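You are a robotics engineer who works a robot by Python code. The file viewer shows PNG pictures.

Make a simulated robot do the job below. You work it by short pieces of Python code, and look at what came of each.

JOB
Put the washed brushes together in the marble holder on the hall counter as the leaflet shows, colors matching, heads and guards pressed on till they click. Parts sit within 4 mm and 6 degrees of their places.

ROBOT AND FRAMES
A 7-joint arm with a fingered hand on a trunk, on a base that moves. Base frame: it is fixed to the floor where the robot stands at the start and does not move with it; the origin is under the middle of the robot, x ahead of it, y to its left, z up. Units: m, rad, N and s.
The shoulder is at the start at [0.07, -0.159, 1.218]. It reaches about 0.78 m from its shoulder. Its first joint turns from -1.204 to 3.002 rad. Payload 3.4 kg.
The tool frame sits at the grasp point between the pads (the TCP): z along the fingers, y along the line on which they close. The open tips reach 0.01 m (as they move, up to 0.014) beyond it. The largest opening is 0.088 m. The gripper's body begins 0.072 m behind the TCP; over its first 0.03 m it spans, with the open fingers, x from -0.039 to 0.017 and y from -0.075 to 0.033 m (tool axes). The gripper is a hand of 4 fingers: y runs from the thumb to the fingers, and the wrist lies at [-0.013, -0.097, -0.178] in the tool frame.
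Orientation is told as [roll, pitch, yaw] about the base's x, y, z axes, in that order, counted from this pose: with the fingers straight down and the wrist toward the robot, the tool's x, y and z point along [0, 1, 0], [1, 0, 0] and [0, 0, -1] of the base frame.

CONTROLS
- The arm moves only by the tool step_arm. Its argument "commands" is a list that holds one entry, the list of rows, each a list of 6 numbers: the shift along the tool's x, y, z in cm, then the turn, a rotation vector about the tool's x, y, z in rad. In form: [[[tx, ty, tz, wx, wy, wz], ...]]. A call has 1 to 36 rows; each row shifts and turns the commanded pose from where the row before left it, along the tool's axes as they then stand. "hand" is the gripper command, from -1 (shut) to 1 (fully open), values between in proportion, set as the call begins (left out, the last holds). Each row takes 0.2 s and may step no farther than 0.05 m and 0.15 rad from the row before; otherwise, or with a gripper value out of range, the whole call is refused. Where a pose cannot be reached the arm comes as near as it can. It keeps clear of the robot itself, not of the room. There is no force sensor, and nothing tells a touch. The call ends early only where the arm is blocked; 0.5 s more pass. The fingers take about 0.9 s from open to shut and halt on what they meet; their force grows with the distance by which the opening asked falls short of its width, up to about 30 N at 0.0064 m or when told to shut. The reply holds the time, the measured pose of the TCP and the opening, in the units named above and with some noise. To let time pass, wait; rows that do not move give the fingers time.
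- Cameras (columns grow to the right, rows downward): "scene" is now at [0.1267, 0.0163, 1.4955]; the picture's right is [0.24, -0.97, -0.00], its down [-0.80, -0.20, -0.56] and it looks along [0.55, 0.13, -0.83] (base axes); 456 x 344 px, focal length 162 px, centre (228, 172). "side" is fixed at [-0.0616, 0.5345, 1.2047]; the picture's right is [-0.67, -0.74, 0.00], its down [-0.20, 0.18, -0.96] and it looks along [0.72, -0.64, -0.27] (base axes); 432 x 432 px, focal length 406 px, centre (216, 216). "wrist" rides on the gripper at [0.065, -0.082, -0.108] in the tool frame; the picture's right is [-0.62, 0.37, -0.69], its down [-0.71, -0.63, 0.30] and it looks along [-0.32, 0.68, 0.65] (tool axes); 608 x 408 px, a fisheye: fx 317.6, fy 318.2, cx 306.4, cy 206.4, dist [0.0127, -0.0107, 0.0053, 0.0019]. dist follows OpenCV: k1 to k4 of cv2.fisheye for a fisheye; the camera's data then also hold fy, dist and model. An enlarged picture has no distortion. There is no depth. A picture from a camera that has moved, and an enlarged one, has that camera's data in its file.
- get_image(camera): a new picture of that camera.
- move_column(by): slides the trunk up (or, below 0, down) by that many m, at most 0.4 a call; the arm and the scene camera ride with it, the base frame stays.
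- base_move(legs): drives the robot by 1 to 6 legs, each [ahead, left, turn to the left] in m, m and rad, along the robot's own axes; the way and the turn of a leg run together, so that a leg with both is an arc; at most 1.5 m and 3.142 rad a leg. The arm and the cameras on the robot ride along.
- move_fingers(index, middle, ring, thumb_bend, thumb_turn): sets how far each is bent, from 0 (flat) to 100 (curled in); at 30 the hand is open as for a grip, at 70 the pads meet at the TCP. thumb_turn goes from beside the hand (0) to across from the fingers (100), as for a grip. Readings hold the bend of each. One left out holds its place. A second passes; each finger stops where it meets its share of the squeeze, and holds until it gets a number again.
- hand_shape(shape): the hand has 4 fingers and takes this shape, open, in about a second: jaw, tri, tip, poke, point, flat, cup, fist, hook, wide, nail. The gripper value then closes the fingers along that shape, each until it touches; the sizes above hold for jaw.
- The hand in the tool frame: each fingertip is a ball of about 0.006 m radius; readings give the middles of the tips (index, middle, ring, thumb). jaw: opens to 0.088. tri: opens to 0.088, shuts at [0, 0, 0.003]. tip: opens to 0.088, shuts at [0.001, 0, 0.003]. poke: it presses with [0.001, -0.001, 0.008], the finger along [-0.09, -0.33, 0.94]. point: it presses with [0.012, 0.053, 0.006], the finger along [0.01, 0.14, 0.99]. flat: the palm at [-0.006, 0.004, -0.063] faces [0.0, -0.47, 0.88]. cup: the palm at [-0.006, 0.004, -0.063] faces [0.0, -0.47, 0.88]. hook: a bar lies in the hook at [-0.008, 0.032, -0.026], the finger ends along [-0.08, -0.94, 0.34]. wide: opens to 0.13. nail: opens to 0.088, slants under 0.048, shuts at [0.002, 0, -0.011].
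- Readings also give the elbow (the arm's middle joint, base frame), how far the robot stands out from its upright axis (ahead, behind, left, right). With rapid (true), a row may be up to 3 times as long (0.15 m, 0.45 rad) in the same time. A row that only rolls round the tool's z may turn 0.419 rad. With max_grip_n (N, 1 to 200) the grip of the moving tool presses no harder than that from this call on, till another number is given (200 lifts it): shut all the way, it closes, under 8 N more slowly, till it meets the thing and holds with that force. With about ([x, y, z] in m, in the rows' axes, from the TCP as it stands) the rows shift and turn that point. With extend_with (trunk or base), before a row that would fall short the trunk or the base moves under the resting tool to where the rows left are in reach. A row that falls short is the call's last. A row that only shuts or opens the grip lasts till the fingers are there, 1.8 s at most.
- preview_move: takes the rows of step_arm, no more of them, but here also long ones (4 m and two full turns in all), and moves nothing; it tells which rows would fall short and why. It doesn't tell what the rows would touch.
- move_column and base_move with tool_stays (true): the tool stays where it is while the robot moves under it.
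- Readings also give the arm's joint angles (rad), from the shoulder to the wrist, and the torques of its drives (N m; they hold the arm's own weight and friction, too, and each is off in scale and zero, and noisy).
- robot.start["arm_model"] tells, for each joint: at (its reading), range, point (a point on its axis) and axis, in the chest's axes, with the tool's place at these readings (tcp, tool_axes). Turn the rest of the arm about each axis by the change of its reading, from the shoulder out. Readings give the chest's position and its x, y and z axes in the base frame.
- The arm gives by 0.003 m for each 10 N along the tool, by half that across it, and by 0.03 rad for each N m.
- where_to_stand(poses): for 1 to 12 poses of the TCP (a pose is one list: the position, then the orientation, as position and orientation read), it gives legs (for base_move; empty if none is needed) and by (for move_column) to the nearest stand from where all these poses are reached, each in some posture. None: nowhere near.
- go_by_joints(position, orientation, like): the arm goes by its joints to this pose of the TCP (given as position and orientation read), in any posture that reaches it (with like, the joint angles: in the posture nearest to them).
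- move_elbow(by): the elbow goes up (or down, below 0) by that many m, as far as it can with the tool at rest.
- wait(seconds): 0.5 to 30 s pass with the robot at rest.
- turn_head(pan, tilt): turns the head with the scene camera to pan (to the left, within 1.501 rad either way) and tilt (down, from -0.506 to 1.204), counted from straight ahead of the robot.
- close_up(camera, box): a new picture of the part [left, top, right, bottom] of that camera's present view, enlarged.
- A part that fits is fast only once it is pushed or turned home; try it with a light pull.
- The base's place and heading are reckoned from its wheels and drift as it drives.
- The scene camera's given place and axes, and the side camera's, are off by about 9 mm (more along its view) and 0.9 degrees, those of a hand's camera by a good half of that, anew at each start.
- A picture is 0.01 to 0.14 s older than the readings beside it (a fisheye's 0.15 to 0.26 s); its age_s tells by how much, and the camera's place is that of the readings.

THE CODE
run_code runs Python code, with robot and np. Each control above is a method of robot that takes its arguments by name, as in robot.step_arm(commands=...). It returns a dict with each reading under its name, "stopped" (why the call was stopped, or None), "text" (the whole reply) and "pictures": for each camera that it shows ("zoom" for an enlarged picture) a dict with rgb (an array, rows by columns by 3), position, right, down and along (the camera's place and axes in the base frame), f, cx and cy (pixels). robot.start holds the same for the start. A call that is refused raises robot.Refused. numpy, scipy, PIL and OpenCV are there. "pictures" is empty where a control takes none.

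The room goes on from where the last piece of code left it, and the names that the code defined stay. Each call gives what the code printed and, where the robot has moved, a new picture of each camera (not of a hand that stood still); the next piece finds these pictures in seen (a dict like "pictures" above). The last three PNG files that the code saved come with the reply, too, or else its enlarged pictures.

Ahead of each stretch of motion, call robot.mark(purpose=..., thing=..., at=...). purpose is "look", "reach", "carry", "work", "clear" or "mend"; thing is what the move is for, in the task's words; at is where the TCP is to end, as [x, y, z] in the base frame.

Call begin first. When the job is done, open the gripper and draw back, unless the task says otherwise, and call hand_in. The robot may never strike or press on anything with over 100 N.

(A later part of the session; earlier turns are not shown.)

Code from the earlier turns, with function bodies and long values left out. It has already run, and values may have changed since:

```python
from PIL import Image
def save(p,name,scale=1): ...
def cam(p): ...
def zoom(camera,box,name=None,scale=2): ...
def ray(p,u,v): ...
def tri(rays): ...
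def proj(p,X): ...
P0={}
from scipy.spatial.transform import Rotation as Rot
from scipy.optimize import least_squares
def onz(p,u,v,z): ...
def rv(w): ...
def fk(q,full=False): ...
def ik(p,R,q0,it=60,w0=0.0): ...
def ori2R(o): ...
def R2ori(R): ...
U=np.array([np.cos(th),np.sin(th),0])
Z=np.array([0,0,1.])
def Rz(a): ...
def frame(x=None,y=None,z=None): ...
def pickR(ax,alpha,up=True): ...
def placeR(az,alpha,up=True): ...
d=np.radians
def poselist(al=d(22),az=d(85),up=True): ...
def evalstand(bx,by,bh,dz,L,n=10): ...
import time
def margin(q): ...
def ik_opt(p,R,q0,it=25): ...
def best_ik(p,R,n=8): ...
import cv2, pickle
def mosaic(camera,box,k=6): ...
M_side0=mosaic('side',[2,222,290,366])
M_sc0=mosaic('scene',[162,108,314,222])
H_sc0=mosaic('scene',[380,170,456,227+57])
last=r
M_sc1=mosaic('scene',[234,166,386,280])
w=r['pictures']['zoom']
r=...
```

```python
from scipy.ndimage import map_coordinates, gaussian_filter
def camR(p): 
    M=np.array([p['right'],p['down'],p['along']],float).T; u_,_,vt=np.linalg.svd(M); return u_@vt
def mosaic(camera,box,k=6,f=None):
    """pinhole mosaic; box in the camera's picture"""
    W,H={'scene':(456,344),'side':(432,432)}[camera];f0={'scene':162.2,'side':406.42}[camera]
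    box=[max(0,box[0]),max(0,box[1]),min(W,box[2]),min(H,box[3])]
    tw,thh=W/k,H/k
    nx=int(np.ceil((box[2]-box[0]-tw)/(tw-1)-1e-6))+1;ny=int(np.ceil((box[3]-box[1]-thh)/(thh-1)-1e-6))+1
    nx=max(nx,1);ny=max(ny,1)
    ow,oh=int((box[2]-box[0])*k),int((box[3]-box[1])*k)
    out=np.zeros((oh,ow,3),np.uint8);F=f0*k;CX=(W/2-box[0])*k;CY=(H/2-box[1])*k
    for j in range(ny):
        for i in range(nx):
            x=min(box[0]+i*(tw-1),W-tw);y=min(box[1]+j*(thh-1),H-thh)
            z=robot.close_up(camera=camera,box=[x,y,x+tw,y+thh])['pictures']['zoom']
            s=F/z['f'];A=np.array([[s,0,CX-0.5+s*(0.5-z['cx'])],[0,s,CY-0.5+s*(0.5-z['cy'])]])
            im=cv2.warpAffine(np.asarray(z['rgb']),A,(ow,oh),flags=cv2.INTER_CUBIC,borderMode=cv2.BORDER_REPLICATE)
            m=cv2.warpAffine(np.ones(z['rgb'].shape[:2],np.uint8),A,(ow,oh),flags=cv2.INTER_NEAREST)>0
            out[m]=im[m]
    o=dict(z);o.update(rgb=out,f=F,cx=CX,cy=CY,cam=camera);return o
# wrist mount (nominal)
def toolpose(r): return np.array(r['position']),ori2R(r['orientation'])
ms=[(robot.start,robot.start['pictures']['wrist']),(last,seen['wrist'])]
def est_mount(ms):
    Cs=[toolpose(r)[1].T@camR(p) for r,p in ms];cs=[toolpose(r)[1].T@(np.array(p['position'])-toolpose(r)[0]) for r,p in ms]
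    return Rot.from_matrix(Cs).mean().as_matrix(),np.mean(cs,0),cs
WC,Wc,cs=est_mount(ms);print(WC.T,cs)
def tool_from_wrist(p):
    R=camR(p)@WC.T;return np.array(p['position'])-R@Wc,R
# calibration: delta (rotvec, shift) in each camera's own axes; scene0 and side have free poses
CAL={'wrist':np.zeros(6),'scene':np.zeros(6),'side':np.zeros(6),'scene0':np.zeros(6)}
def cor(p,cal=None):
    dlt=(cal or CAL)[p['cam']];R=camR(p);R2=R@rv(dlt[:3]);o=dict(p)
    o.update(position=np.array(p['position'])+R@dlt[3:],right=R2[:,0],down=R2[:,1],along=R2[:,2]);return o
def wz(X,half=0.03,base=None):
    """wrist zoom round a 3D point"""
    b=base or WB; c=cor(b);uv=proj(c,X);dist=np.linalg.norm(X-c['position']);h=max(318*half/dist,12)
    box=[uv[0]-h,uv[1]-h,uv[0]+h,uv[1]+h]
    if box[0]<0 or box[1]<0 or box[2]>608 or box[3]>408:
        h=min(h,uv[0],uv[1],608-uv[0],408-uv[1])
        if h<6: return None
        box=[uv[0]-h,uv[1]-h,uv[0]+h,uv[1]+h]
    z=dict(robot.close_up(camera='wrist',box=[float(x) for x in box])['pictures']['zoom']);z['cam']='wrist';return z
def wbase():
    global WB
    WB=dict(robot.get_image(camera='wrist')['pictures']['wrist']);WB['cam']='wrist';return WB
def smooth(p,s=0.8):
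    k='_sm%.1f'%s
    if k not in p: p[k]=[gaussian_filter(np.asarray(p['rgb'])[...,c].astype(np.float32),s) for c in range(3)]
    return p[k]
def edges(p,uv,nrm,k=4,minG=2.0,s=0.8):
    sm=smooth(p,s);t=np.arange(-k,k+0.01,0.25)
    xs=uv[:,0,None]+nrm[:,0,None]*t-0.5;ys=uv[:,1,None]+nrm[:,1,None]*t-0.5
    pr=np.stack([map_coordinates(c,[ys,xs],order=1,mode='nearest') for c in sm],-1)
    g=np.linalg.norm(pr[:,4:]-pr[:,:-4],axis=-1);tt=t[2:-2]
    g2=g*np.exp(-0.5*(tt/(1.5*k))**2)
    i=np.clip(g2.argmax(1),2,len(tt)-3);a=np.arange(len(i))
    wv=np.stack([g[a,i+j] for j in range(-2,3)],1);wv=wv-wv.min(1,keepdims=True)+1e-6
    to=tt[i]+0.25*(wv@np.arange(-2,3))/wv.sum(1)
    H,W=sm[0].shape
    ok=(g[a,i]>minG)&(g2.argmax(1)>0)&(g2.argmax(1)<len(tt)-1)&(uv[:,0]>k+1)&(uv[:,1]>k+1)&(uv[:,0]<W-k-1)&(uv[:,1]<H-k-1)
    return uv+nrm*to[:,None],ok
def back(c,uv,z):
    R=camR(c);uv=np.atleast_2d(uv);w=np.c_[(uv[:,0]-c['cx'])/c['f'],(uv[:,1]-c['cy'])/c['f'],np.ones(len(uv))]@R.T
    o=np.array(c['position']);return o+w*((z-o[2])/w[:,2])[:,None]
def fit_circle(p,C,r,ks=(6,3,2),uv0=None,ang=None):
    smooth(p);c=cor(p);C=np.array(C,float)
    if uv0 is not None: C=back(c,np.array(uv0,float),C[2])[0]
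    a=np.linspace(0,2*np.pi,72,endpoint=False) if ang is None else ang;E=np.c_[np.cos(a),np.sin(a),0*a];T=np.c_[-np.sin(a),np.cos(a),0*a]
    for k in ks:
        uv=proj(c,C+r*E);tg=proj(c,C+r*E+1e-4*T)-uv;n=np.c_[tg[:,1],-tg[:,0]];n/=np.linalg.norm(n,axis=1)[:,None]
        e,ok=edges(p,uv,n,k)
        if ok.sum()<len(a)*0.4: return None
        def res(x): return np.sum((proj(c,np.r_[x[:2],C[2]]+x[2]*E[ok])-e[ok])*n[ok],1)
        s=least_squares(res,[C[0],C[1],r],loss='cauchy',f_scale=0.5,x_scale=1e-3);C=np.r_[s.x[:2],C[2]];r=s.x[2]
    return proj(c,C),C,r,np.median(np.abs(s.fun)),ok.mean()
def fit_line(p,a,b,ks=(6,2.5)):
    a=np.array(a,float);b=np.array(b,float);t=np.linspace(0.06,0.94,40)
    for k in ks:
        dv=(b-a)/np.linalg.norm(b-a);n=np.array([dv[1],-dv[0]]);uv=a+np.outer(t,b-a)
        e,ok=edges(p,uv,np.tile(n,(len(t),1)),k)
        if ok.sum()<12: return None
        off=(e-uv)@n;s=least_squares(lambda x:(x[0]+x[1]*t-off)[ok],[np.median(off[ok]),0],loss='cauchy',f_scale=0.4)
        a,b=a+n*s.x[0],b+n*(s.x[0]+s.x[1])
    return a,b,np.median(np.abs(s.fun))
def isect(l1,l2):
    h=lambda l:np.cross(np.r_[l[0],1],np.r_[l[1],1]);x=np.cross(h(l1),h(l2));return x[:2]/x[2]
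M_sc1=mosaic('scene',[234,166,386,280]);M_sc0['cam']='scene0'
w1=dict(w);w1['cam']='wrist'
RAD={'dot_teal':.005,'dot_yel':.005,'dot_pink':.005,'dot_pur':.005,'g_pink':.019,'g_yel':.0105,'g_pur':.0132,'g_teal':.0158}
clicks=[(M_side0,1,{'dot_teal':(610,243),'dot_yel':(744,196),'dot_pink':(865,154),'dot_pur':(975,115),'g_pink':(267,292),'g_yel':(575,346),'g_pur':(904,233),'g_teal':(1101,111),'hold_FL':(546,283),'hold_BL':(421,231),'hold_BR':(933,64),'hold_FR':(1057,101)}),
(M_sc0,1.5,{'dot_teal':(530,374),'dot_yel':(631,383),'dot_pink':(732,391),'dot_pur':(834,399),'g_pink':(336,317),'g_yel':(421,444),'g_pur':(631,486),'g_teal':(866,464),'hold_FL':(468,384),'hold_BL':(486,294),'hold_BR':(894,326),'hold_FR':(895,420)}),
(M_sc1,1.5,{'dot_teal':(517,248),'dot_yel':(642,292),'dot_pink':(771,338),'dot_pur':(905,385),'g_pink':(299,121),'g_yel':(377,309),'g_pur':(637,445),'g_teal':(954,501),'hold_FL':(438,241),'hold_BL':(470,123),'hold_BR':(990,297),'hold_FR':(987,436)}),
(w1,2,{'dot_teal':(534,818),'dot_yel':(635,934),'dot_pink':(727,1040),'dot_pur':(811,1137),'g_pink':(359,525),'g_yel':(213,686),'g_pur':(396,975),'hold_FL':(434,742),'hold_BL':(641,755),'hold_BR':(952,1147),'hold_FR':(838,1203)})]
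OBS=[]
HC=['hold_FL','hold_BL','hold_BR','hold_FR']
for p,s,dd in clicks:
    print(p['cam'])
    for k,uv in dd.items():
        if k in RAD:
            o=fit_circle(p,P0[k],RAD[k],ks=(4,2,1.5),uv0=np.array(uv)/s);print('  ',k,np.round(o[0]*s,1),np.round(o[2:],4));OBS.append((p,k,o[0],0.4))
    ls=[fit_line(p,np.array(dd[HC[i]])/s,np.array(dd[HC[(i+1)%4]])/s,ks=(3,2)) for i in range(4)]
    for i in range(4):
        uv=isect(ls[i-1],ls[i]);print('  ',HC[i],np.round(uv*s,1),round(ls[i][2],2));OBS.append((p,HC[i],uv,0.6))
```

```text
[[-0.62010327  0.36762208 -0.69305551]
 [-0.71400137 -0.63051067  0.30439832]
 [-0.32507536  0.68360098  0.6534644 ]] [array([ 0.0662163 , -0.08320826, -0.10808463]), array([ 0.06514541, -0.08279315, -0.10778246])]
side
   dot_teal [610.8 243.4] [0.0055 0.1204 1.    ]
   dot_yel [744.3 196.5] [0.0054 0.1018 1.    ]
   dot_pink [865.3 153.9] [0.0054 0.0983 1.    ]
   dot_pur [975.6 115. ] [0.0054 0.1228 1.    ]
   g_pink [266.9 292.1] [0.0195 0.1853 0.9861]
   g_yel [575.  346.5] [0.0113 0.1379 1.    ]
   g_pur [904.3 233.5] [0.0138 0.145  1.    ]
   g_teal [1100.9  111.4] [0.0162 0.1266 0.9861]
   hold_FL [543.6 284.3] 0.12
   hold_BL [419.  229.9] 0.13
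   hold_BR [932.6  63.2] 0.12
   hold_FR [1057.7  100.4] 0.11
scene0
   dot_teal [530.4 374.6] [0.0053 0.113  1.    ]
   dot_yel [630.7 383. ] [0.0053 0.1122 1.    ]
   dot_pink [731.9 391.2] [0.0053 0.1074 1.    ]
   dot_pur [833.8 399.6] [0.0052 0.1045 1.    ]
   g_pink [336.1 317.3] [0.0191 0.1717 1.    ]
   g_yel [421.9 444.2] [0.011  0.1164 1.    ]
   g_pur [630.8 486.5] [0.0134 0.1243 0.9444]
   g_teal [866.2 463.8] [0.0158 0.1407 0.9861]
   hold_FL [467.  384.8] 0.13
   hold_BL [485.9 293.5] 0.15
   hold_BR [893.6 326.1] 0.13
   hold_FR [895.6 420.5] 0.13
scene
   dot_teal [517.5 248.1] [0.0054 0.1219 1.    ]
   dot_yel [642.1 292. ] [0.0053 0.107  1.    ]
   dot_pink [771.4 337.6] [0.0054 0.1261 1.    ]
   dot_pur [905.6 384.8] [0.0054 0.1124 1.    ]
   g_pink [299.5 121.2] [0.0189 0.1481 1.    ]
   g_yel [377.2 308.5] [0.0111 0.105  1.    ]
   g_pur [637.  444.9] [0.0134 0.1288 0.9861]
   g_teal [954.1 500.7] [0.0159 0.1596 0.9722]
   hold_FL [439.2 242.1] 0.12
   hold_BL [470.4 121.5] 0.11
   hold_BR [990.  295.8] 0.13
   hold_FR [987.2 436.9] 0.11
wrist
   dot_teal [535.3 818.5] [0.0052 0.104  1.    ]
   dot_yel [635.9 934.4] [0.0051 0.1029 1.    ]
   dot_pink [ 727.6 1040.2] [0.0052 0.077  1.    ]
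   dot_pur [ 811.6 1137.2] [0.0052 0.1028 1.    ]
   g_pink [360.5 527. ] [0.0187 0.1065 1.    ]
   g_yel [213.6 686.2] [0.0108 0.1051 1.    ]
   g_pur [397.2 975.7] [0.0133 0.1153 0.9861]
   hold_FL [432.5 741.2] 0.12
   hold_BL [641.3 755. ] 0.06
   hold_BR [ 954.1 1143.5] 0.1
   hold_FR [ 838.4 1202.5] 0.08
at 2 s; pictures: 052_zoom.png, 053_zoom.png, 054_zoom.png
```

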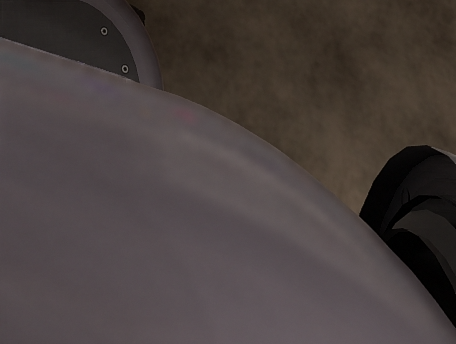

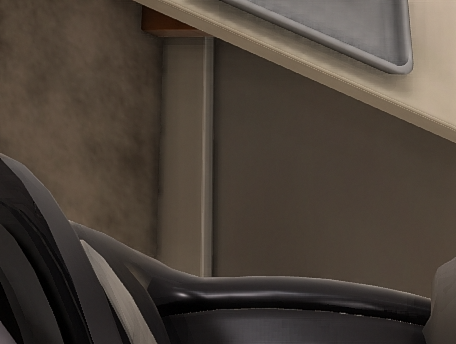

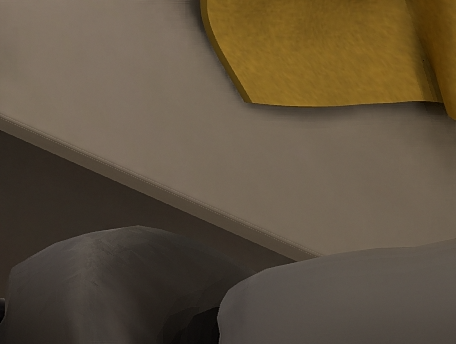

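```python
PTS={k:P0[k].copy() for k in list(RAD)+HC}
FLAT=[k for k in PTS if k.startswith('dot') or k.startswith('hold')]
EXTRA=[]   # (picture, known 3D point, uv, sigma px)
VN={}      # per-view pose noise
def vkey(p): return (p['cam'],)+tuple(np.round(p['position'],4))+tuple(np.round(p['along'],4))
def BA(verbose=True,view_sig=(0.0006,0.0003)):
    global COV
    names=list(PTS);cams=['wrist','scene','side','scene0']
    vks=sorted({vkey(p) for p,*_ in OBS+EXTRA if p['cam'] in('wrist','scene')});vi={k:i for i,k in enumerate(vks)}
    x0=np.r_[np.concatenate([CAL[c] for c in cams]),np.concatenate([PTS[k] for k in names]),np.zeros(6*len(vks))]
    ni={k:i for i,k in enumerate(names)};AL=OBS+EXTRA
    Rs=np.array([camR(p) for p,*_ in AL]);Os=np.array([p['position'] for p,*_ in AL]);Fs=np.array([[p['f'],p['cx'],p['cy']] for p,*_ in AL])
    ci=np.array([cams.index(p['cam']) for p,*_ in AL]);vv=np.array([vi.get(vkey(p),-1) for p,*_ in AL]);pi=np.array([ni[o[1]] for o in OBS]);UV=np.array([o[2] for o in AL]);SG=np.array([o[3] for o in AL])
    XE=np.array([o[1] for o in EXTRA]).reshape(-1,3);n0=24+3*len(names)
    def res(x,split=False):
        cal=x[:24].reshape(4,6);X=x[24:n0].reshape(-1,3);vn=np.vstack([x[n0:].reshape(-1,6),np.zeros(6)])
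        dl=cal[ci]+vn[vv];R=Rs@Rot.from_rotvec(dl[:,:3]).as_matrix();O=Os+np.einsum('nij,nj->ni',Rs,dl[:,3:])
        q=np.einsum('nji,nj->ni',R,np.vstack([X[pi],XE])-O);e=q[:,:2]/q[:,2:]*Fs[:,:1]+Fs[:,1:]-UV
        if split: return e,q[:,2]/Fs[:,0]
        e=e/SG[:,None];e=e/(1+(e/3)**2)**0.25
        zf=X[[ni[k] for k in FLAT],2]
        return np.r_[e.ravel(),cal[0]/[.006,.006,.006,.003,.003,.004],cal[1]/[.01,.01,.01,.005,.005,.009],cal[2]/[.012,.012,.012,.008,.008,.011],(cal[3]-cal[1])/[.006,.006,.006,.005,.005,.005],(zf-zf.mean())/0.0002,(vn[:-1]/np.repeat(view_sig,3)).ravel()]
    s=least_squares(res,x0,x_scale=1e-3,method='lm');x=s.x
    COV=np.linalg.inv(s.jac.T@s.jac);sd=np.sqrt(np.diag(COV))
    for i,c in enumerate(cams): CAL[c]=x[6*i:6*i+6]
    for k in names: PTS[k]=x[24+3*ni[k]:27+3*ni[k]]
    e,sc=res(x,True)
    if verbose:
        for i,c in enumerate(cams): print(c,np.round(CAL[c]*1e3,1),'sd',np.round(sd[6*i:6*i+6]*1e3,1),'rms px',np.round(np.sqrt((e[ci==i]**2).mean()),2))
        for k in names[:verbose if verbose>1 else 99]: print(k,np.round(PTS[k],4),np.round(sd[24+3*ni[k]:27+3*ni[k]]*1e3,1))
        print('view noise',np.round(np.abs(x[n0:].reshape(-1,6)).max(0)*1e3,2))
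        bad=[(AL[i][0]['cam'],AL[i][1] if i<len(OBS) else 'extra',np.round(e[i],1)) for i in range(len(AL)) if np.abs(e[i]/SG[i]).max()>3.5];print('bad',bad)
BA()
def blank(): Image.new('RGB',(8,8)).save('n.png')
wbase()
tp,tR=tool_from_wrist(WB);ft=np.array(last['fingertips'])
zi=wz(tp+tR@ft[0],0.02);zt=wz(tp+tR@ft[3],0.02)
from PIL import ImageDraw
def draw(p,name,pts=(),circ=(),lines=(),scale=1,gain=1,crop=None):
    a=np.clip(np.asarray(p['rgb']).astype(float)*gain,0,255).astype(np.uint8);im=Image.fromarray(a);c=cor(p);off=np.zeros(2)
    if crop is not None: im=im.crop([int(v) for v in crop]);off=np.array([int(crop[0]),int(crop[1])])
    im=im.resize((int(im.width*scale),int(im.height*scale)),Image.LANCZOS);D=ImageDraw.Draw(im);P=lambda X:(proj(c,X)-off)*scale
    for X in pts:
        u,v=P(X);D.line([u-5,v,u+5,v],fill=(0,255,0));D.line([u,v-5,u,v+5],fill=(0,255,0))
    for X,r_,n in circ:
        if n is None: n=X-c['position']
        n=n/np.linalg.norm(n);e1=np.cross(n,[0.3,0.5,0.8]);e1/=np.linalg.norm(e1);e2=np.cross(n,e1);a=np.linspace(0,2*np.pi,60)
        for u,v in P(X+r_*(np.outer(np.cos(a),e1)+np.outer(np.sin(a),e2))): D.rectangle([u-.5,v-.5,u+.5,v+.5],fill=(0,255,0))
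    for A,B in lines:
        for u,v in P(A+np.outer(np.linspace(0,1,40),B-A)): D.rectangle([u-.5,v-.5,u+.5,v+.5],fill=(0,255,0))
    if name: im.save(name)
    return im
def sheet(ims,name):
    W=sum(i.width for i in ims);H=max(i.height for i in ims);o=Image.new('RGB',(W,H));x=0
    for i in ims: o.paste(i,(x,0));x+=i.width
    o.save(name)
sheet([draw(z,None,circ=[(tp+tR@f,0.006,None) for f in ft],gain=1.6) for z in (zi,zt)],'a.png')
```

```text
wrist [ 4.7 -4.3  9.6  1.8  0.2 -0.4] sd [4.3 4.8 3.9 2.8 2.7 3.6] rms px 0.15
scene [  9.4  -3.4 -13.   -4.2   3.3   8.3] sd [4.8 4.7 3.9 3.6 3.6 4.3] rms px 0.1
side [-4.4  6.8 -2.1  0.3 -1.5  6.3] sd [2.5 4.3 2.8 4.  4.  6.4] rms px 0.15
scene0 [ 11.   -3.1 -13.9  -6.    6.2   8. ] sd [5.  5.  3.7 4.1 4.1 4.6] rms px 0.12
dot_teal [0.6459 0.1901 0.8928] [4.1 3.1 4.7]
dot_yel [0.6539 0.1356 0.8928] [4.2 2.9 4.7]
dot_pink [0.6619 0.081  0.8928] [4.2 2.9 4.7]
dot_pur [0.6699 0.0265 0.8928] [4.3 2.9 4.7]
g_pink [0.6466 0.3007 0.9075] [4.2 3.7 4.6]
g_yel [0.5862 0.2331 0.8897] [3.9 3.2 4.7]
g_pur [0.581  0.118  0.8966] [3.7 2.8 4.6]
g_teal [0.6224 0.0032 0.9013] [4.  2.8 4.6]
hold_FL [0.6303 0.2215 0.8925] [4.1 3.2 4.7]
hold_BL [0.7    0.232  0.8926] [4.5 3.4 4.7]
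hold_BR [0.7334 0.0027 0.8926] [4.7 3.  4.7]
hold_FR [ 0.6637 -0.0077  0.8926] [4.2 2.9 4.7]
view noise [0.05 0.04 0.1  0.02 0.   0.01]
bad []
at 2 s; pictures: a.png
```

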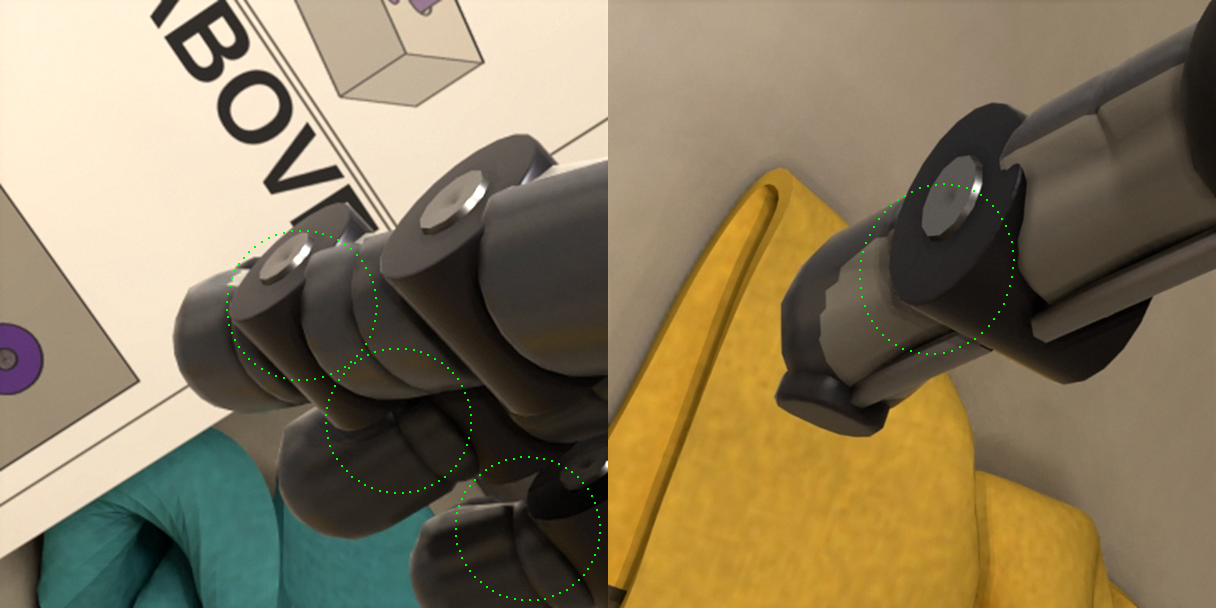

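```python
def fit_ball(p,X,a0,a1,uv0=None,r=0.006,ks=(14,6,3),freeR=False):
    """silhouette fit of a ball over image angles a0..a1 (deg, 0=right, 90=down)"""
    smooth(p);c=cor(p);o=c['position'];X=np.array(X,float);dist=np.linalg.norm(X-o)
    if uv0 is not None: X=o+ray(c,*uv0)[1]*dist
    a=np.radians(np.linspace(a0,a1,40))
    for k in ks:
        n=(X-o)/np.linalg.norm(X-o);e1=c['right']-n*(c['right']@n);e1/=np.linalg.norm(e1);e2=np.cross(n,e1)
        E=np.outer(np.cos(a),e1)+np.outer(np.sin(a),e2);T=np.outer(-np.sin(a),e1)+np.outer(np.cos(a),e2)
        uv=proj(c,X+r*E);tg=proj(c,X+r*E+1e-4*T)-uv;nn=np.c_[tg[:,1],-tg[:,0]];nn/=np.linalg.norm(nn,axis=1)[:,None]
        e,ok=edges(p,uv,nn,k,minG=1.0,s=1.2)
        if ok.sum()<12: return None
        s=least_squares(lambda x:np.r_[np.sum((proj(c,X+x[0]*e1+x[1]*e2+x[2]*E[ok])-e[ok])*nn[ok],1),(x[2]-r)*(0 if freeR else 1e5)],[0,0,r],loss='cauchy',f_scale=1,x_scale=1e-3)
        X=X+s.x[0]*e1+s.x[1]*e2;r=s.x[2]
    return proj(c,X),X,r,np.median(np.abs(s.fun)),ok.mean()
res_=[]
for z,i,uv,a0,a1 in[(zi,0,(245,340),80,250),(zi,1,(350,465),60,230),(zt,3,(255,318),170,260)]:
    for fr in(True,False):
        o=fit_ball(z,tp+tR@ft[i],a0,a1,uv0=uv,freeR=fr,r=0.0058);print(i,np.round(o[0],1),np.round(o[2:],4),np.round((o[1]-tp)@tR-ft[i],4))
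    res_.append((z,i,o))
Hs=mosaic('scene',[380,180,456,250]);sheet([draw(Hs,None,circ=[(tp+tR@f,0.006,None) for f in ft],gain=2,scale=2)],'b.png')
sheet([draw(z,None,circ=[(o[1],o[2],None) for zz,i,o in res_],gain=1.6) for z in (zi,zt)],'a.png')
robot.mark(purpose='reach',thing='yellow brush handle',at=[0.62,-0.115,0.86])
r=robot.hand_shape(shape='tri');print(r['text']);last=r
```

```text
0 [246.  340.2] [0.0059 0.3834 0.975 ] [ 0.0008 -0.0032  0.0041]
0 [245.3 340.4] [0.0058 0.3671 0.95  ] [ 0.0008 -0.0033  0.0041]
1 [349.5 467.4] [0.0059 0.5062 0.9   ] [-0.0003 -0.0038  0.0041]
1 [348.5 468.4] [0.0058 0.4098 0.925 ] [-0.0003 -0.0039  0.0042]
3 [269.2 321.9] [0.0072 0.6528 0.95  ] [ 0.0014 -0.0051  0.0021]
3 [264.6 318.8] [0.0069 0.6348 0.95  ] [ 0.0017 -0.0051  0.0023]
t: 3.1
position: [0.6485, -0.1206, 1.0934]
orientation: [0.001, 0.0, 0.298]
finger_gap: 0.0862
shape: tri
bend: [31.0, 30.0, 92.0, 30.0, 97.0]
fingertips: [[0.0073, 0.0487, 0.002], [-0.0069, 0.0495, 0.0023], [-0.0213, -0.0042, -0.0424], [-0.0004, -0.0506, 0.0014]]
joint angles: [2.714, 0.278, -0.932, 1.855, 1.173, -0.749, -1.792]
joint torques: [6.44, -6.62, -0.16, -4.13, 0.33, -0.19, 0.03]
elbow: [0.3942, 0.0058, 1.4485]
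trunk travel left (down, up): [-0.84, 0.0]
robot x, y, heading: [0.1344, 0.1989, 0.299]
stands out: [0.464, 0.248, 0.258, 0.515]
chest position: [0.1337, 0.194, 1.2166]
chest axes: [[0.9562, 0.2926, -0.0003], [-0.2926, 0.9562, 0.0016], [0.0007, -0.0014, 1.0]]
head pan, tilt: [0.239, 0.974]
at 3 s; pictures: scene, wrist, side, b.png, a.png
```

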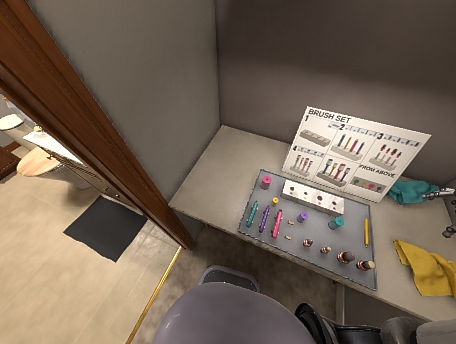

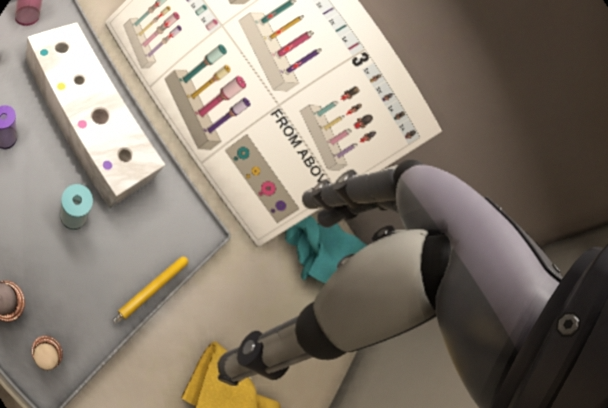

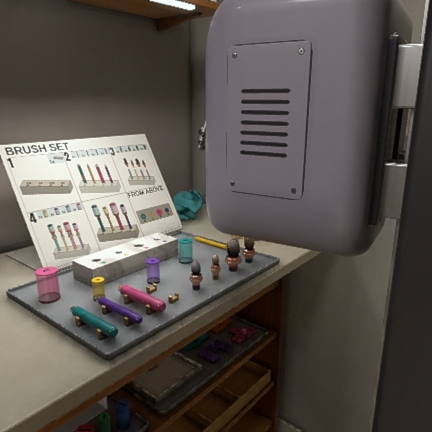

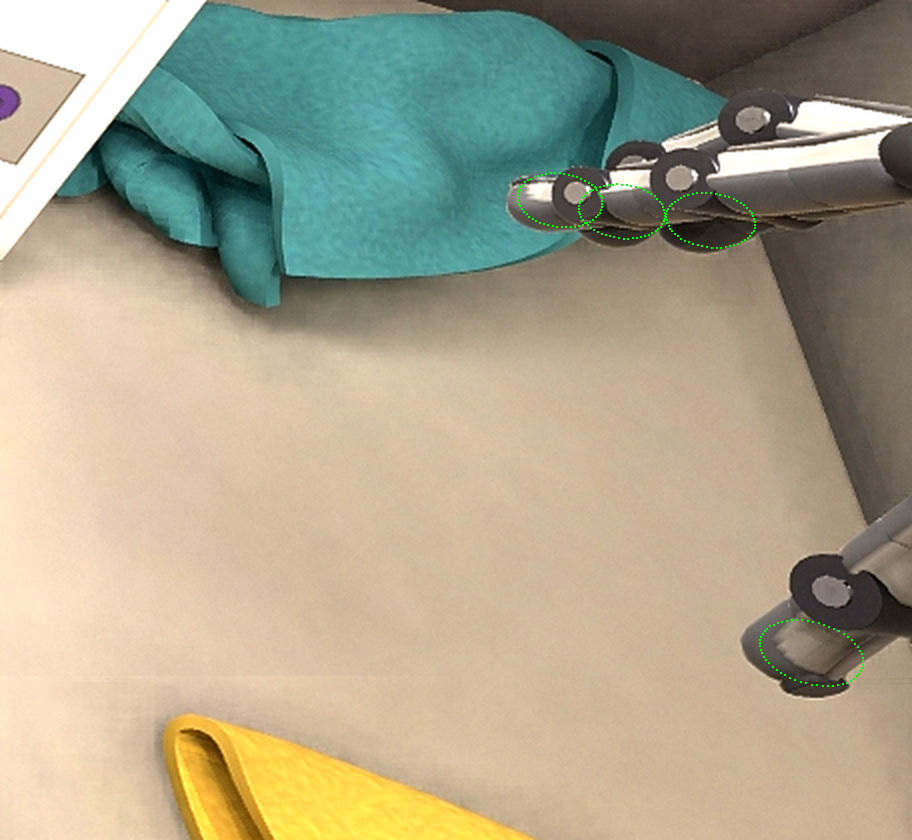

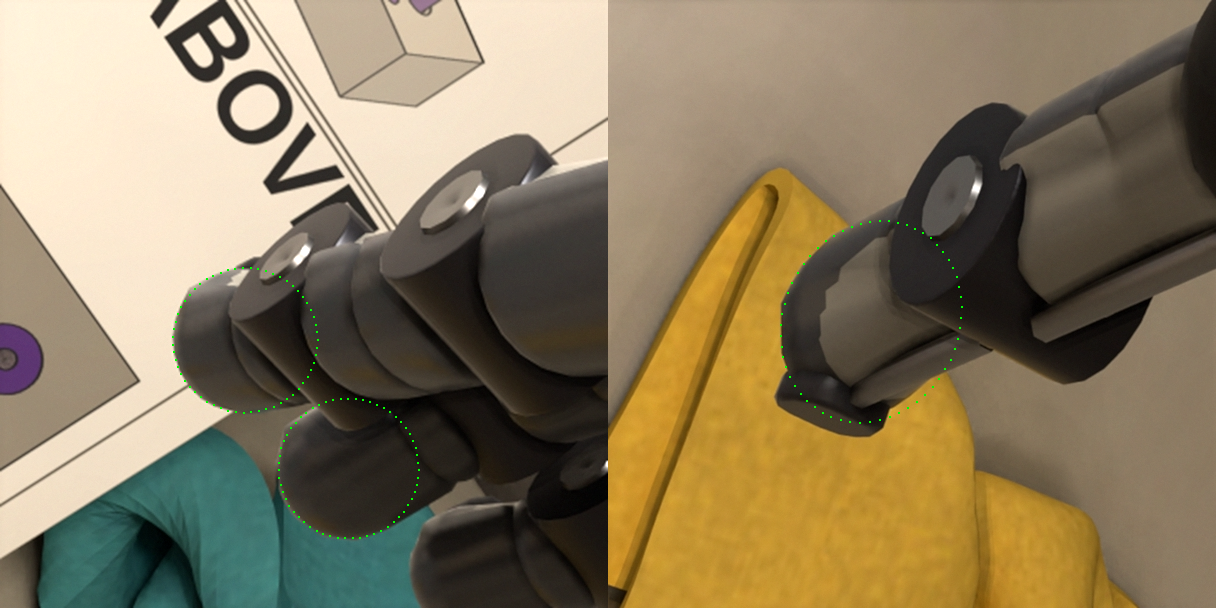

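```python
time.sleep(1.0)
def mark_loose(p): p['loose']=True
import inspect
OBS=[o for o in OBS if o[0]['cam'] in('side','scene0')]
GONE=set()
def obs_view(getp,names,ks=(5,2.5,1.5),tol=0.004,sig=0.0001,verbose=True):
    out=[];rej=[]
    for k in names:
        if k in GONE: continue
        X=PTS[k]
        if k in RAD:
            p=getp(X,RAD[k]*1.3+tol+0.002)
            if p is None: continue
            c=cor(p);mm=np.linalg.norm(X-c['position'])/p['f'];uv=proj(c,X);H,W=p['rgb'].shape[:2]
            if not(0<uv[0]<W and 0<uv[1]<H): continue
            k0=max(4,tol/mm);o=fit_circle(p,X,RAD[k],ks=(k0,max(3,k0/3),2.5))
            if o is None or o[4]<0.85 or o[3]>max(0.3,0.00007/mm) or abs(o[2]-RAD[k])>0.0006: rej.append(k);continue
            out.append((p,k,o[0],max(0.3,sig/mm)))
        else:
            p=getp(X,0.022)
            if p is None: continue
            c=cor(p);mm=np.linalg.norm(X-c['position'])/p['f'];i=HC.index(k);ls=[];k0=max(3,tol/mm)
            for j in(i-1,(i+1)%4):
                dv=PTS[HC[j]]-X;dv/=np.linalg.norm(dv);l=fit_line(p,proj(c,X+dv*0.004),proj(c,X+dv*0.02),ks=(k0,max(2,k0/4)));ls.append(l)
            if any(l is None or l[2]>max(0.25,0.00005/mm) for l in ls): rej.append(k);continue
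            uv=isect(*ls)
            if np.linalg.norm(uv-proj(c,X))*mm>tol*1.5: rej.append(k);continue
            out.append((p,k,uv,max(0.5,2*sig/mm)))
    if verbose: print('got',[(o[1],np.round((o[2]-proj(cor(o[0]),PTS[o[1]]))*1e3*np.linalg.norm(PTS[o[1]]-np.array(o[0]['position']))/o[0]['f'],1).tolist()) for o in out],'rejected',rej)
    return out
RAD.update(dot_teal=.0052,dot_yel=.0052,dot_pink=.0052,dot_pur=.0052,g_pink=.0187,g_yel=.0109,g_pur=.0133,g_teal=.0157)
M_sc1=mosaic('scene',[234,166,386,280]);wbase()
o1=obs_view(lambda X,h:M_sc1,list(PTS),tol=0.003);o2=obs_view(wz,list(PTS),tol=0.004)
OBS+=o1+o2
tp_old,tR_old=tp,tR
for z,i,o in res_: EXTRA.append((z,tp_old+tR_old@ft[i],o[0],(6 if i<3 else 14)))
print(WB['position'],zi['position'])
BA()
blank()
```

```text
got [('dot_teal', [0.0, 0.0]), ('dot_yel', [0.0, 0.1]), ('dot_pink', [0.0, 0.1]), ('dot_pur', [0.0, 0.1]), ('g_pink', [-0.0, -0.1]), ('g_yel', [-0.1, -0.1]), ('g_pur', [-0.0, -0.0]), ('g_teal', [0.0, 0.0]), ('hold_FL', [-0.1, -0.0]), ('hold_BL', [0.0, 0.2]), ('hold_BR', [-0.1, 0.1]), ('hold_FR', [-0.3, -0.2])] rejected []
got [('dot_yel', [0.8, 4.0]), ('dot_pink', [0.7, 3.7]), ('dot_pur', [0.5, 3.3]), ('g_teal', [0.4, 3.4]), ('hold_BR', [0.6, 3.3]), ('hold_FR', [1.1, 3.4])] rejected ['dot_teal', 'hold_FL', 'hold_BL']
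[ 0.551  -0.0832  1.201 ] [ 0.5505 -0.0821  1.2022]
wrist [ 4.9 -0.3  5.6  5.5 -2.9  1.5] sd [4.6 4.6 3.8 0.9 0.9 1.7] rms px 2.41
scene [ 10.1  -2.1 -16.1  -3.4   1.7   7.4] sd [4.4 4.  3.4 3.4 3.2 3.6] rms px 0.14
side [-3.7  5.3 -3.3  0.3 -2.1  6.3] sd [2.5 3.8 2.8 3.7 3.4 6.4] rms px 0.16
scene0 [ 11.3  -1.4 -16.2  -4.6   4.    6. ] sd [4.7 4.4 3.3 3.7 3.9 3.9] rms px 0.11
dot_teal [0.6508 0.1889 0.8918] [2.3 2.1 3.3]
dot_yel [0.659  0.134  0.8918] [2.2 1.7 3.3]
dot_pink [0.6672 0.0791 0.8919] [2.2 1.4 3.2]
dot_pur [0.6754 0.0244 0.8919] [2.2 1.1 3.3]
g_pink [0.6512 0.3003 0.9066] [2.5 2.9 3.2]
g_yel [0.5906 0.2321 0.8888] [2.1 2.4 3.3]
g_pur [0.5857 0.1163 0.8957] [1.9 1.6 3.2]
g_teal [6.275e-01 9.000e-04 9.007e-01] [1.9 1.  3.2]
hold_FL [0.6347 0.2206 0.8917] [2.3 2.3 3.3]
hold_BL [0.705  0.2312 0.8917] [2.7 2.5 3.3]
hold_BR [7.396e-01 3.000e-04 8.917e-01] [2.6 1.1 3.3]
hold_FR [ 0.6696 -0.0103  0.8916] [2.1 1.  3.3]
view noise [0.03 0.03 0.07 0.04 0.03 0.01]
bad []
at 3 s; pictures: n.png
```

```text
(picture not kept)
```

```python
def unit(v): return np.array(v,float)/np.linalg.norm(v)
def sil(c,A,ax,s,r,side):
    C=A+np.outer(s,ax);w=c['position']-C;w=w-np.outer(w@ax,ax);D=np.linalg.norm(w,axis=1);w/=D[:,None];n=np.cross(ax,w)
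    ca=r/D;sa=np.sqrt(1-ca**2);N=w*ca[:,None]+n*(sa*side)[:,None];return C+N*np.reshape(r,(-1,1)),N
def fit_cyl(views,A,ax,r,tols=(0.004,0.0015,0.0008),freeR=True,flat=False,prior=None,verbose=True,minG=3.0):
    """views: list of (picture, s values, sides)"""
    A=np.array(A,float);ax=unit(ax)
    for tol in tols:
        D=[]
        for p,s,sides in views:
            smooth(p);c=cor(p);s=np.array(s,float)
            for sd in sides:
                X,N=sil(c,A,ax,s,r,sd);uv=proj(c,X);tg=proj(c,X+ax*1e-4)-uv;n=np.c_[tg[:,1],-tg[:,0]];n/=np.linalg.norm(n,axis=1)[:,None]
                mm=np.linalg.norm(X.mean(0)-c['position'])/p['f'];e,ok=edges(p,uv,n,max(2,tol/mm),minG=minG*min(1,mm/0.0003)**0.5,s=0.8 if mm>0.0002 else 1.3)
                if ok.sum()>2: D.append((c,s[ok],sd,e[ok],n[ok],max(0.4,0.00012/mm),mm))
        e1=unit(np.cross(ax,Z if abs(ax[2])<0.9 else U));e2=np.cross(ax,e1)
        def mk(x): return A+x[0]*e1+x[1]*e2,unit(ax+x[2]*e1+x[3]*e2),r+x[4]
        def res(x,split=False):
            a,b,rr=mk(x);o=[np.sum((proj(c,sil(c,a,b,s,rr,sd)[0])-e)*n,1)/sg for c,s,sd,e,n,sg,mm in D]
            if split: return o
            o=np.concatenate(o);o=o/np.sqrt(1+o**2/2)**0.75
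            return np.r_[o,x[4]/(0.003 if freeR else 0.00001),b[2]/0.001 if flat else 0,x[:2]/0.01,x[2:4]/0.3]
        s_=least_squares(res,np.zeros(5),x_scale=[1e-3,1e-3,1e-2,1e-2,1e-3]);sp=res(s_.x,True);A,ax,r=mk(s_.x)
    if verbose:
        sd_=np.sqrt(np.diag(np.linalg.inv(s_.jac.T@s_.jac)))
        print('cyl',np.round(A,4),np.round(ax,4),round(r,5),'sd',np.round(sd_*1e3,2),'res mm',[(dd[0]['cam'][:3],len(o),round(float(np.median(o)*dd[5]*dd[6]*1e3),2),round(float(np.median(np.abs(o))*dd[5]*dd[6]*1e3),2)) for o,dd in zip(sp,D)])
    return A,ax,r
def cyl_draw(p,A,ax,r,s0,s1,rings=(),**kw):
    c=cor(p);ls=[tuple(sil(c,A,ax,np.array([s0,s1]),r,sd)[0]) for sd in(1,-1)]
    return draw(p,None,lines=ls,circ=[(A+ax*s,rr,ax) for s,rr in rings],**kw)
def cropat(p,X,half):
    c=cor(p);uv=proj(c,X);h=half*p['f']/((X-c['position'])@c['along']);return [uv[0]-h,uv[1]-h,uv[0]+h,uv[1]+h]
def T2(*l): return tri([ray(cor(p),u/s,v/s) for p,s,u,v in l])
V=unit(PTS['dot_teal']-PTS['dot_pur']);V[2]=0;V=unit(V);U=np.cross(V,Z);th=np.arctan2(U[1],U[0]);print('th',th)
HD={}
for n,b,sh,r_ in[('teal',((679,665),(244,668)),((443,533),(289,509)),.0085),('pur',((831,584),(343,681)),((595,472),(380,518)),.007),('pink',((967,511),(441,686)),((735,403),(472,523)),.01),('yel',((1166,100),(1063,428)),((1343,154),(1071,571)),.006)]:
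    A=T2((M_side0,1,*b[0]),(M_sc0,1.5,*b[1]))[0];B=T2((M_side0,1,*sh[0]),(M_sc0,1.5,*sh[1]))[0];print(n,np.round(A,4),np.round(B,4),np.linalg.norm(B-A))
    s=np.linspace(0.03,0.07,20) if n!='yel' else np.linspace(0.01,0.09,30)
    HD[n]=fit_cyl([(M_side0,s,(1,-1)),(M_sc0,s,(1,-1)),(M_sc1,s,(1,-1))],A,B-A,r_,tols=(0.0025,0.0012,0.0008),flat=True)
for p,nm,hh in[(M_side0,'a.png',0.06),(M_sc1,'b.png',0.065)]:
    ims=[]
    for n,(A,ax,r_) in HD.items():
        cr=cropat(p,A+ax*0.055,hh);ims.append(cyl_draw(p,A,ax,r_,0,0.1,rings=[(0,r_*0.7),(0.1,r_),(0.112,r_*0.5)],crop=cr,scale=450/(cr[2]-cr[0]),gain=1.3))
    sheet(ims,nm)
```

```text
th 0.14807277833260457
teal [0.4467 0.2787 0.8664] [0.547  0.2946 0.8667] 0.10150381174248081
cyl [0.4467 0.2791 0.8666] [ 9.888e-01  1.495e-01 -1.000e-04] 0.00811 sd [0.11 0.06 2.12 0.97 0.02] res mm [('sid', 20, 0.03, 0.03), ('sid', 18, -0.11, 0.11), ('sce', 20, -0.11, 0.28), ('sce', 20, 0.1, 0.12), ('sce', 20, -0.1, 0.1), ('sce', 20, 0.13, 0.18)]
pur [0.453  0.2293 0.8668] [0.5542 0.2457 0.8656] 0.10254675473929753
cyl [0.4528 0.2299 0.8654] [ 0.9886  0.1507 -0.    ] 0.00701 sd [0.11 0.06 2.07 0.96 0.02] res mm [('sid', 20, 0.01, 0.04), ('sid', 19, -0.03, 0.07), ('sce', 20, 0.07, 0.11), ('sce', 20, -0.05, 0.1), ('sce', 20, -0.04, 0.09), ('sce', 20, 0.01, 0.07)]
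pink [0.4609 0.1807 0.8681] [0.5606 0.196  0.8693] 0.10088663151008578
cyl [0.4608 0.181  0.868 ] [ 9.884e-01  1.520e-01 -3.000e-04] 0.00955 sd [0.12 0.06 2.29 0.96 0.02] res mm [('sid', 20, -0.01, 0.01), ('sid', 20, 0.01, 0.3), ('sce', 20, -0.4, 0.4), ('sce', 20, 0.09, 0.11), ('sce', 20, 0.09, 0.09), ('sce', 20, -0.13, 0.16)]
yel [ 0.7191 -0.1052  0.8571] [ 0.6194 -0.1165  0.8572] 0.10036357741787354
cyl [ 0.7191 -0.1056  0.8566] [-9.937e-01 -1.117e-01 -1.000e-04] 0.00571 sd [0.09 0.06 1.44 0.86 0.02] res mm [('sid', 30, 0.06, 0.06), ('sid', 30, -0.04, 0.05), ('sce', 30, -0.04, 0.12), ('sce', 30, 0.59, 0.59), ('sce', 23, -0.39, 0.39), ('sce', 30, -0.04, 0.11)]
at 3 s; pictures: a.png, b.png
```

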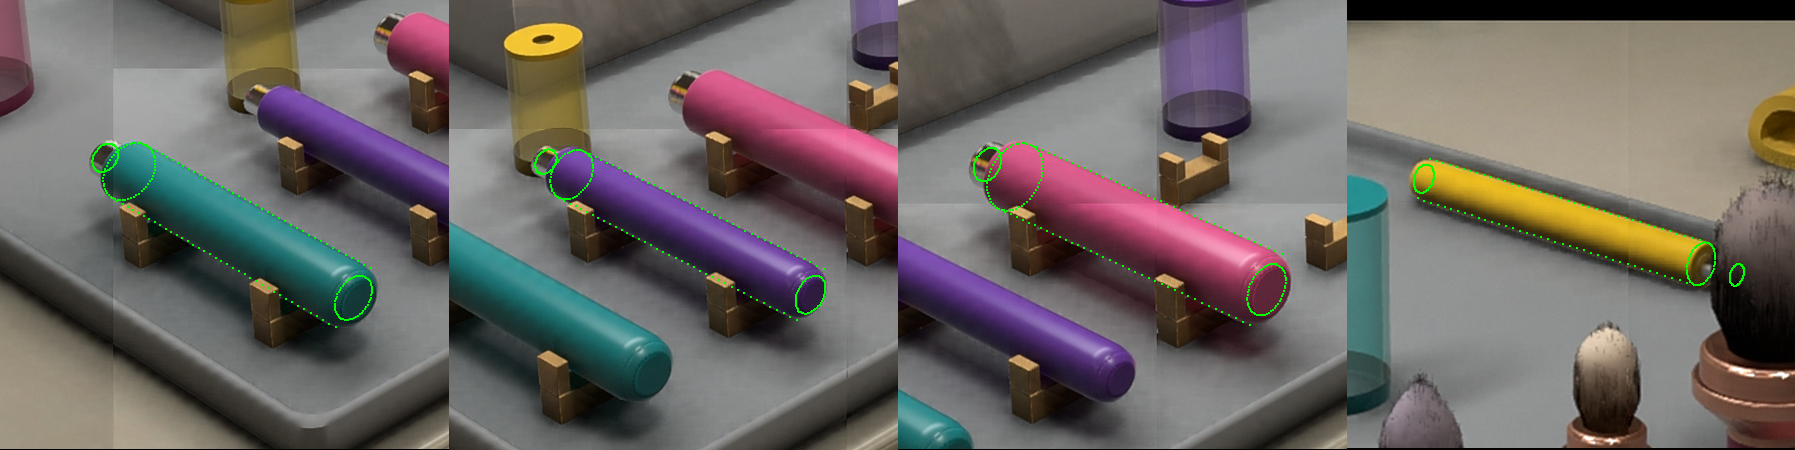

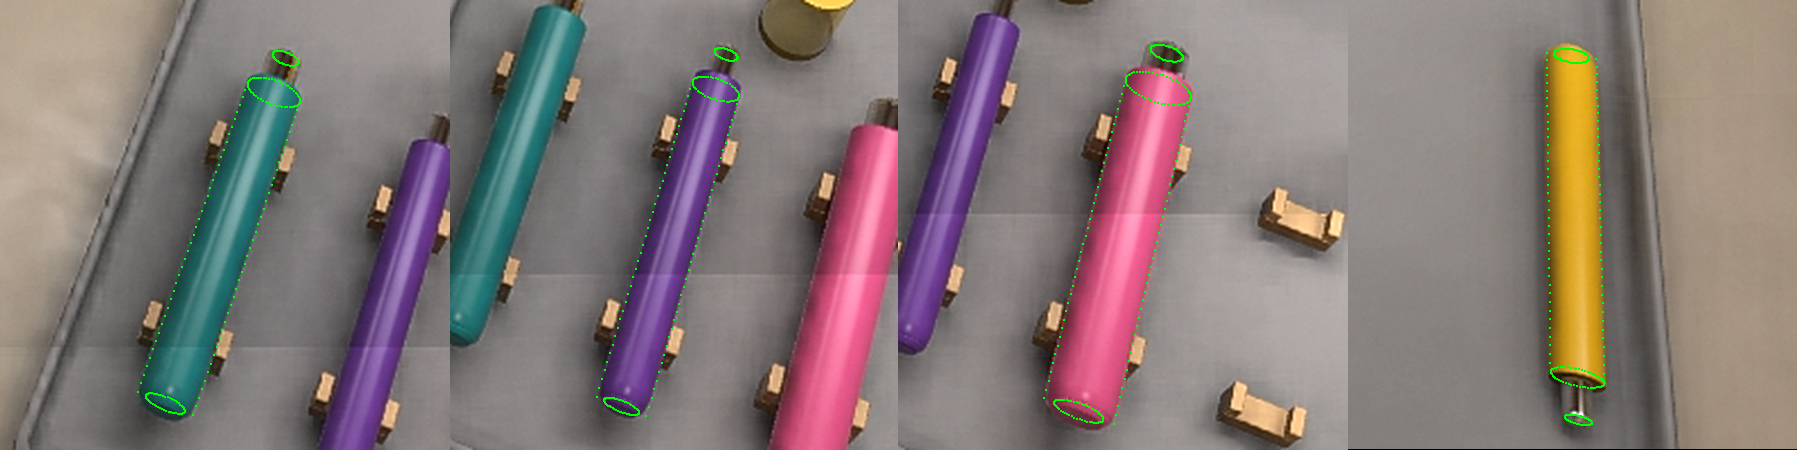

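```python
from scipy.spatial.transform import Slerp
def ang(Ra,Rb): return np.linalg.norm(Rot.from_matrix(Ra.T@Rb).as_rotvec())
def now():
    return tool_from_wrist(wbase())
def path(p0,Ra,wps,vmax=0.035,wmax=0.13,round_=0.04,ease=True):
    """poses along waypoints with rounded corners"""
    P=[np.array(p0)]+[np.array(w[0],float) for w in wps];Rs=[Ra]+[w[1] for w in wps]
    seg=[max(np.linalg.norm(P[i+1]-P[i])/vmax,ang(Rs[i],Rs[i+1])/wmax,1e-3) for i in range(len(wps))]
    S=np.r_[0,np.cumsum(seg)];ss=np.linspace(0,S[-1],400)
    pp=np.array([np.interp(ss,S,np.array(P)[:,k]) for k in range(3)]).T
    qq=Slerp(S,Rot.from_matrix(Rs))(np.clip(ss,0,S[-1])).as_quat()
    for i in range(1,len(qq)):
        if qq[i]@qq[i-1]<0: qq[i]*=-1
    if len(wps)>1 and round_>0:
        h=int(round_/vmax/(ss[1]-ss[0]));p2=pp.copy();q2=qq.copy()
        for i in range(len(ss)):
            k=min(h,i,len(ss)-1-i);p2[i]=pp[i-k:i+k+1].mean(0);q2[i]=qq[i-k:i+k+1].mean(0)
        pp,qq=p2,q2
    tot=S[-1]
    if ease and tot>1.5:
        n=int(np.ceil(tot+1.6));v=np.ones(n);v[0]=0.5;v[-1]=0.3
        if n>3: v[-2]=0.65
    else:
        n=max(1,int(np.ceil(tot-1e-6)));v=np.ones(n)
    sv=np.cumsum(v)/v.sum()*tot
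    return [(np.array([np.interp(s,ss,pp[:,k]) for k in range(3)]),Rot.from_quat([np.interp(s,ss,qq[:,k]) for k in range(4)]).as_matrix()) for s in sv]
def torows(p0,Ra,poses):
    rows=[];p,R=p0,Ra
    for p2,R2 in poses:
        rows.append([float(x) for x in np.r_[100*R.T@(p2-p),Rot.from_matrix(R.T@R2).as_rotvec()]]);p,R=p2,R2
    return rows
def hv(gap): return float(np.clip(gap/0.043-1,-1,1))
LOG=[]
def report(r,tgt=None):
    global last
    last=r;time.sleep(0.6);p,R=now();ms.append((r,WB))
    s='t %.1f stopped %s gap %.4f pos %s'%(r['t'],r['stopped'],r['finger_gap'],np.round(p,4))
    if tgt is not None: s+=' err mm %s rot mrad %s'%(np.round((p-tgt[0])*1e3,1),np.round(Rot.from_matrix(R@tgt[1].T).as_rotvec()*1e3,1))
    print(s);print('  q',r['joint angles'],'tau',r['joint torques']);print('  tips',r['fingertips'],'bend',r['bend'],'elbow',r['elbow'],'chest',r['chest position'])
    extra=[l for l in r['text'].split('\n') if ':' not in l or l.split(':')[0] not in r]
    if extra: print('  ',extra)
    return p,R
def go(wps,hand=None,preview=False,grip=None,start=None,**kw):
    p0,Ra=start or now();poses=path(p0,Ra,wps,**kw);rows=torows(p0,Ra,poses)
    if preview: print(len(rows),robot.preview_move(commands=[rows])['text']);return
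    a={}
    if hand is not None: a['hand']=hand
    if grip is not None: a['max_grip_n']=grip
    r=robot.step_arm(commands=[rows],**a);LOG.append((wps,r['t']))
    return report(r,wps[-1])
A,ax,r_=HD['yel'];A=A-ax*0.002;HD['yel']=(A,ax,0.0055)
Ry=pickR(ax,d(6));Py=A+ax*0.089
go([(Py+Z*0.09,Ry)],preview=True)
Rpl=placeR(d(100),d(6));hy=PTS['dot_yel']+U*0.0245
p0,Ra=now()
rows=torows(p0,Ra,[(Py+Z*0.09,Ry),(Py,Ry),(Py+Z*0.12,Ry),(hy+Z*0.12,Rpl),(hy+Z*0.06,Rpl)])
print(robot.preview_move(commands=[rows])['text'])
robot.mark(purpose='reach',thing='yellow brush handle',at=list(Py))
go([(Py+Z*0.09,Ry)],hand=hv(0.024))
```

```text
13 every row is in reach
fingertips at the last pose, as now bent (base frame): [[0.62, -0.067, 0.945], [0.633, -0.064, 0.946], [0.649, -0.119, 0.992], [0.637, -0.165, 0.947]]
every row is in reach
fingertips at the last pose, as now bent (base frame): [[0.729, 0.156, 0.96], [0.73, 0.156, 0.946], [0.691, 0.094, 0.937], [0.635, 0.123, 0.953]]
t 6.9 stopped None gap 0.0252 pos [ 0.6296 -0.1137  0.9473] err mm [-3.1  1.6  0.8] rot mrad [ 1.1 -3.3  0.9]
  q [2.307, 0.768, -0.559, 1.347, 0.572, -1.192, -2.679] tau [8.06, -7.47, 0.78, -3.31, 0.24, -0.38, 0.02]
  tips [[0.0076, 0.0181, 0.0026], [-0.0074, 0.0176, 0.003], [-0.0204, -0.006, -0.0461], [0.0004, -0.0179, 0.002]] bend [59.0, 59.0, 95.0, 58.0, 100.0] elbow [0.4568, -0.0874, 1.3259] chest [0.1338, 0.194, 1.2167]
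at 7 s; pictures: scene, wrist, side
```

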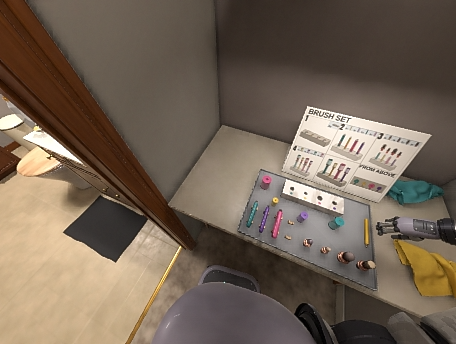

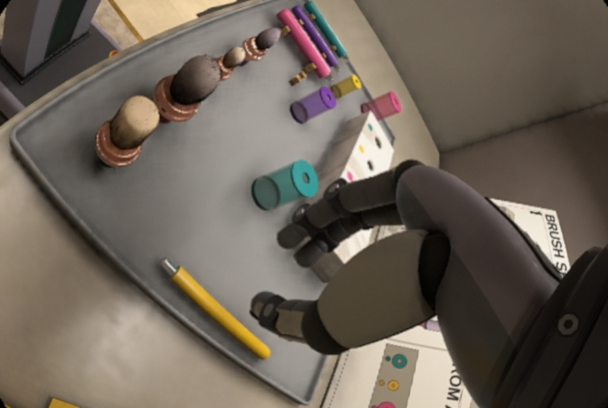

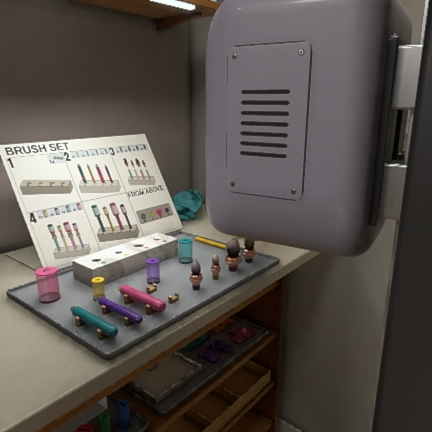

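```python
WC,Wc,cs=est_mount(ms);print(np.round(cs,4))
tp,tR=now();ft=np.array(last['fingertips'])
o2=obs_view(wz,list(PTS),tol=0.005);OBS+=o2
BA(4)
Ms=mosaic('scene',[340,195,416,252])
zf_=wz(tp,0.035);zy=wz(Py,0.05)
sheet([draw(zf_,None,circ=[(tp+tR@f,0.006,None) for f in ft],gain=1.6),cyl_draw(zy,*HD['yel'],0,0.102,gain=1.3)],'a.png')
draw(Ms,'b.png',circ=[(tp+tR@f,0.006,None) for f in ft],gain=1.5,scale=2.5)
```

```text
[[ 0.0662 -0.0832 -0.1081]
 [ 0.0651 -0.0828 -0.1078]
 [ 0.0664 -0.0818 -0.107 ]]
got [('dot_teal', [-2.9, -1.6]), ('dot_yel', [-3.1, -1.5]), ('g_yel', [-2.8, -2.0]), ('g_pur', [-3.3, -1.6]), ('g_teal', [-3.7, -1.0]), ('hold_FL', [-2.9, -1.5]), ('hold_BL', [-2.9, -1.2])] rejected ['dot_pink', 'dot_pur', 'g_pink', 'hold_BR', 'hold_FR']
wrist [ 1.5 -3.4  2.2  6.1 -2.7  0.7] sd [3.3 1.5 2.6 0.5 0.7 0.9] rms px 3.07
scene [ 11.2  -1.6 -16.8  -7.7   4.3   4.6] sd [3.5 3.7 3.1 2.9 2.9 3. ] rms px 0.16
side [-3.4  4.7 -3.   2.5  1.5 -1.4] sd [2.1 3.5 2.3 3.6 2.1 4.6] rms px 0.15
scene0 [ 11.8   0.4 -16.5  -7.3   8.2   1.5] sd [4.1 4.  3.1 3.6 3.2 3.3] rms px 0.1
dot_teal [0.6496 0.1903 0.8881] [1.1 1.7 1. ]
dot_yel [0.6579 0.1349 0.8881] [1.  1.4 1. ]
dot_pink [0.6662 0.0796 0.8881] [0.8 1.2 1. ]
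dot_pur [0.6746 0.0243 0.8881] [0.7 1.  1.1]
view noise [0.25 0.17 0.1  0.21 0.34 0.1 ]
bad []
at 7 s; pictures: a.png, b.png
```

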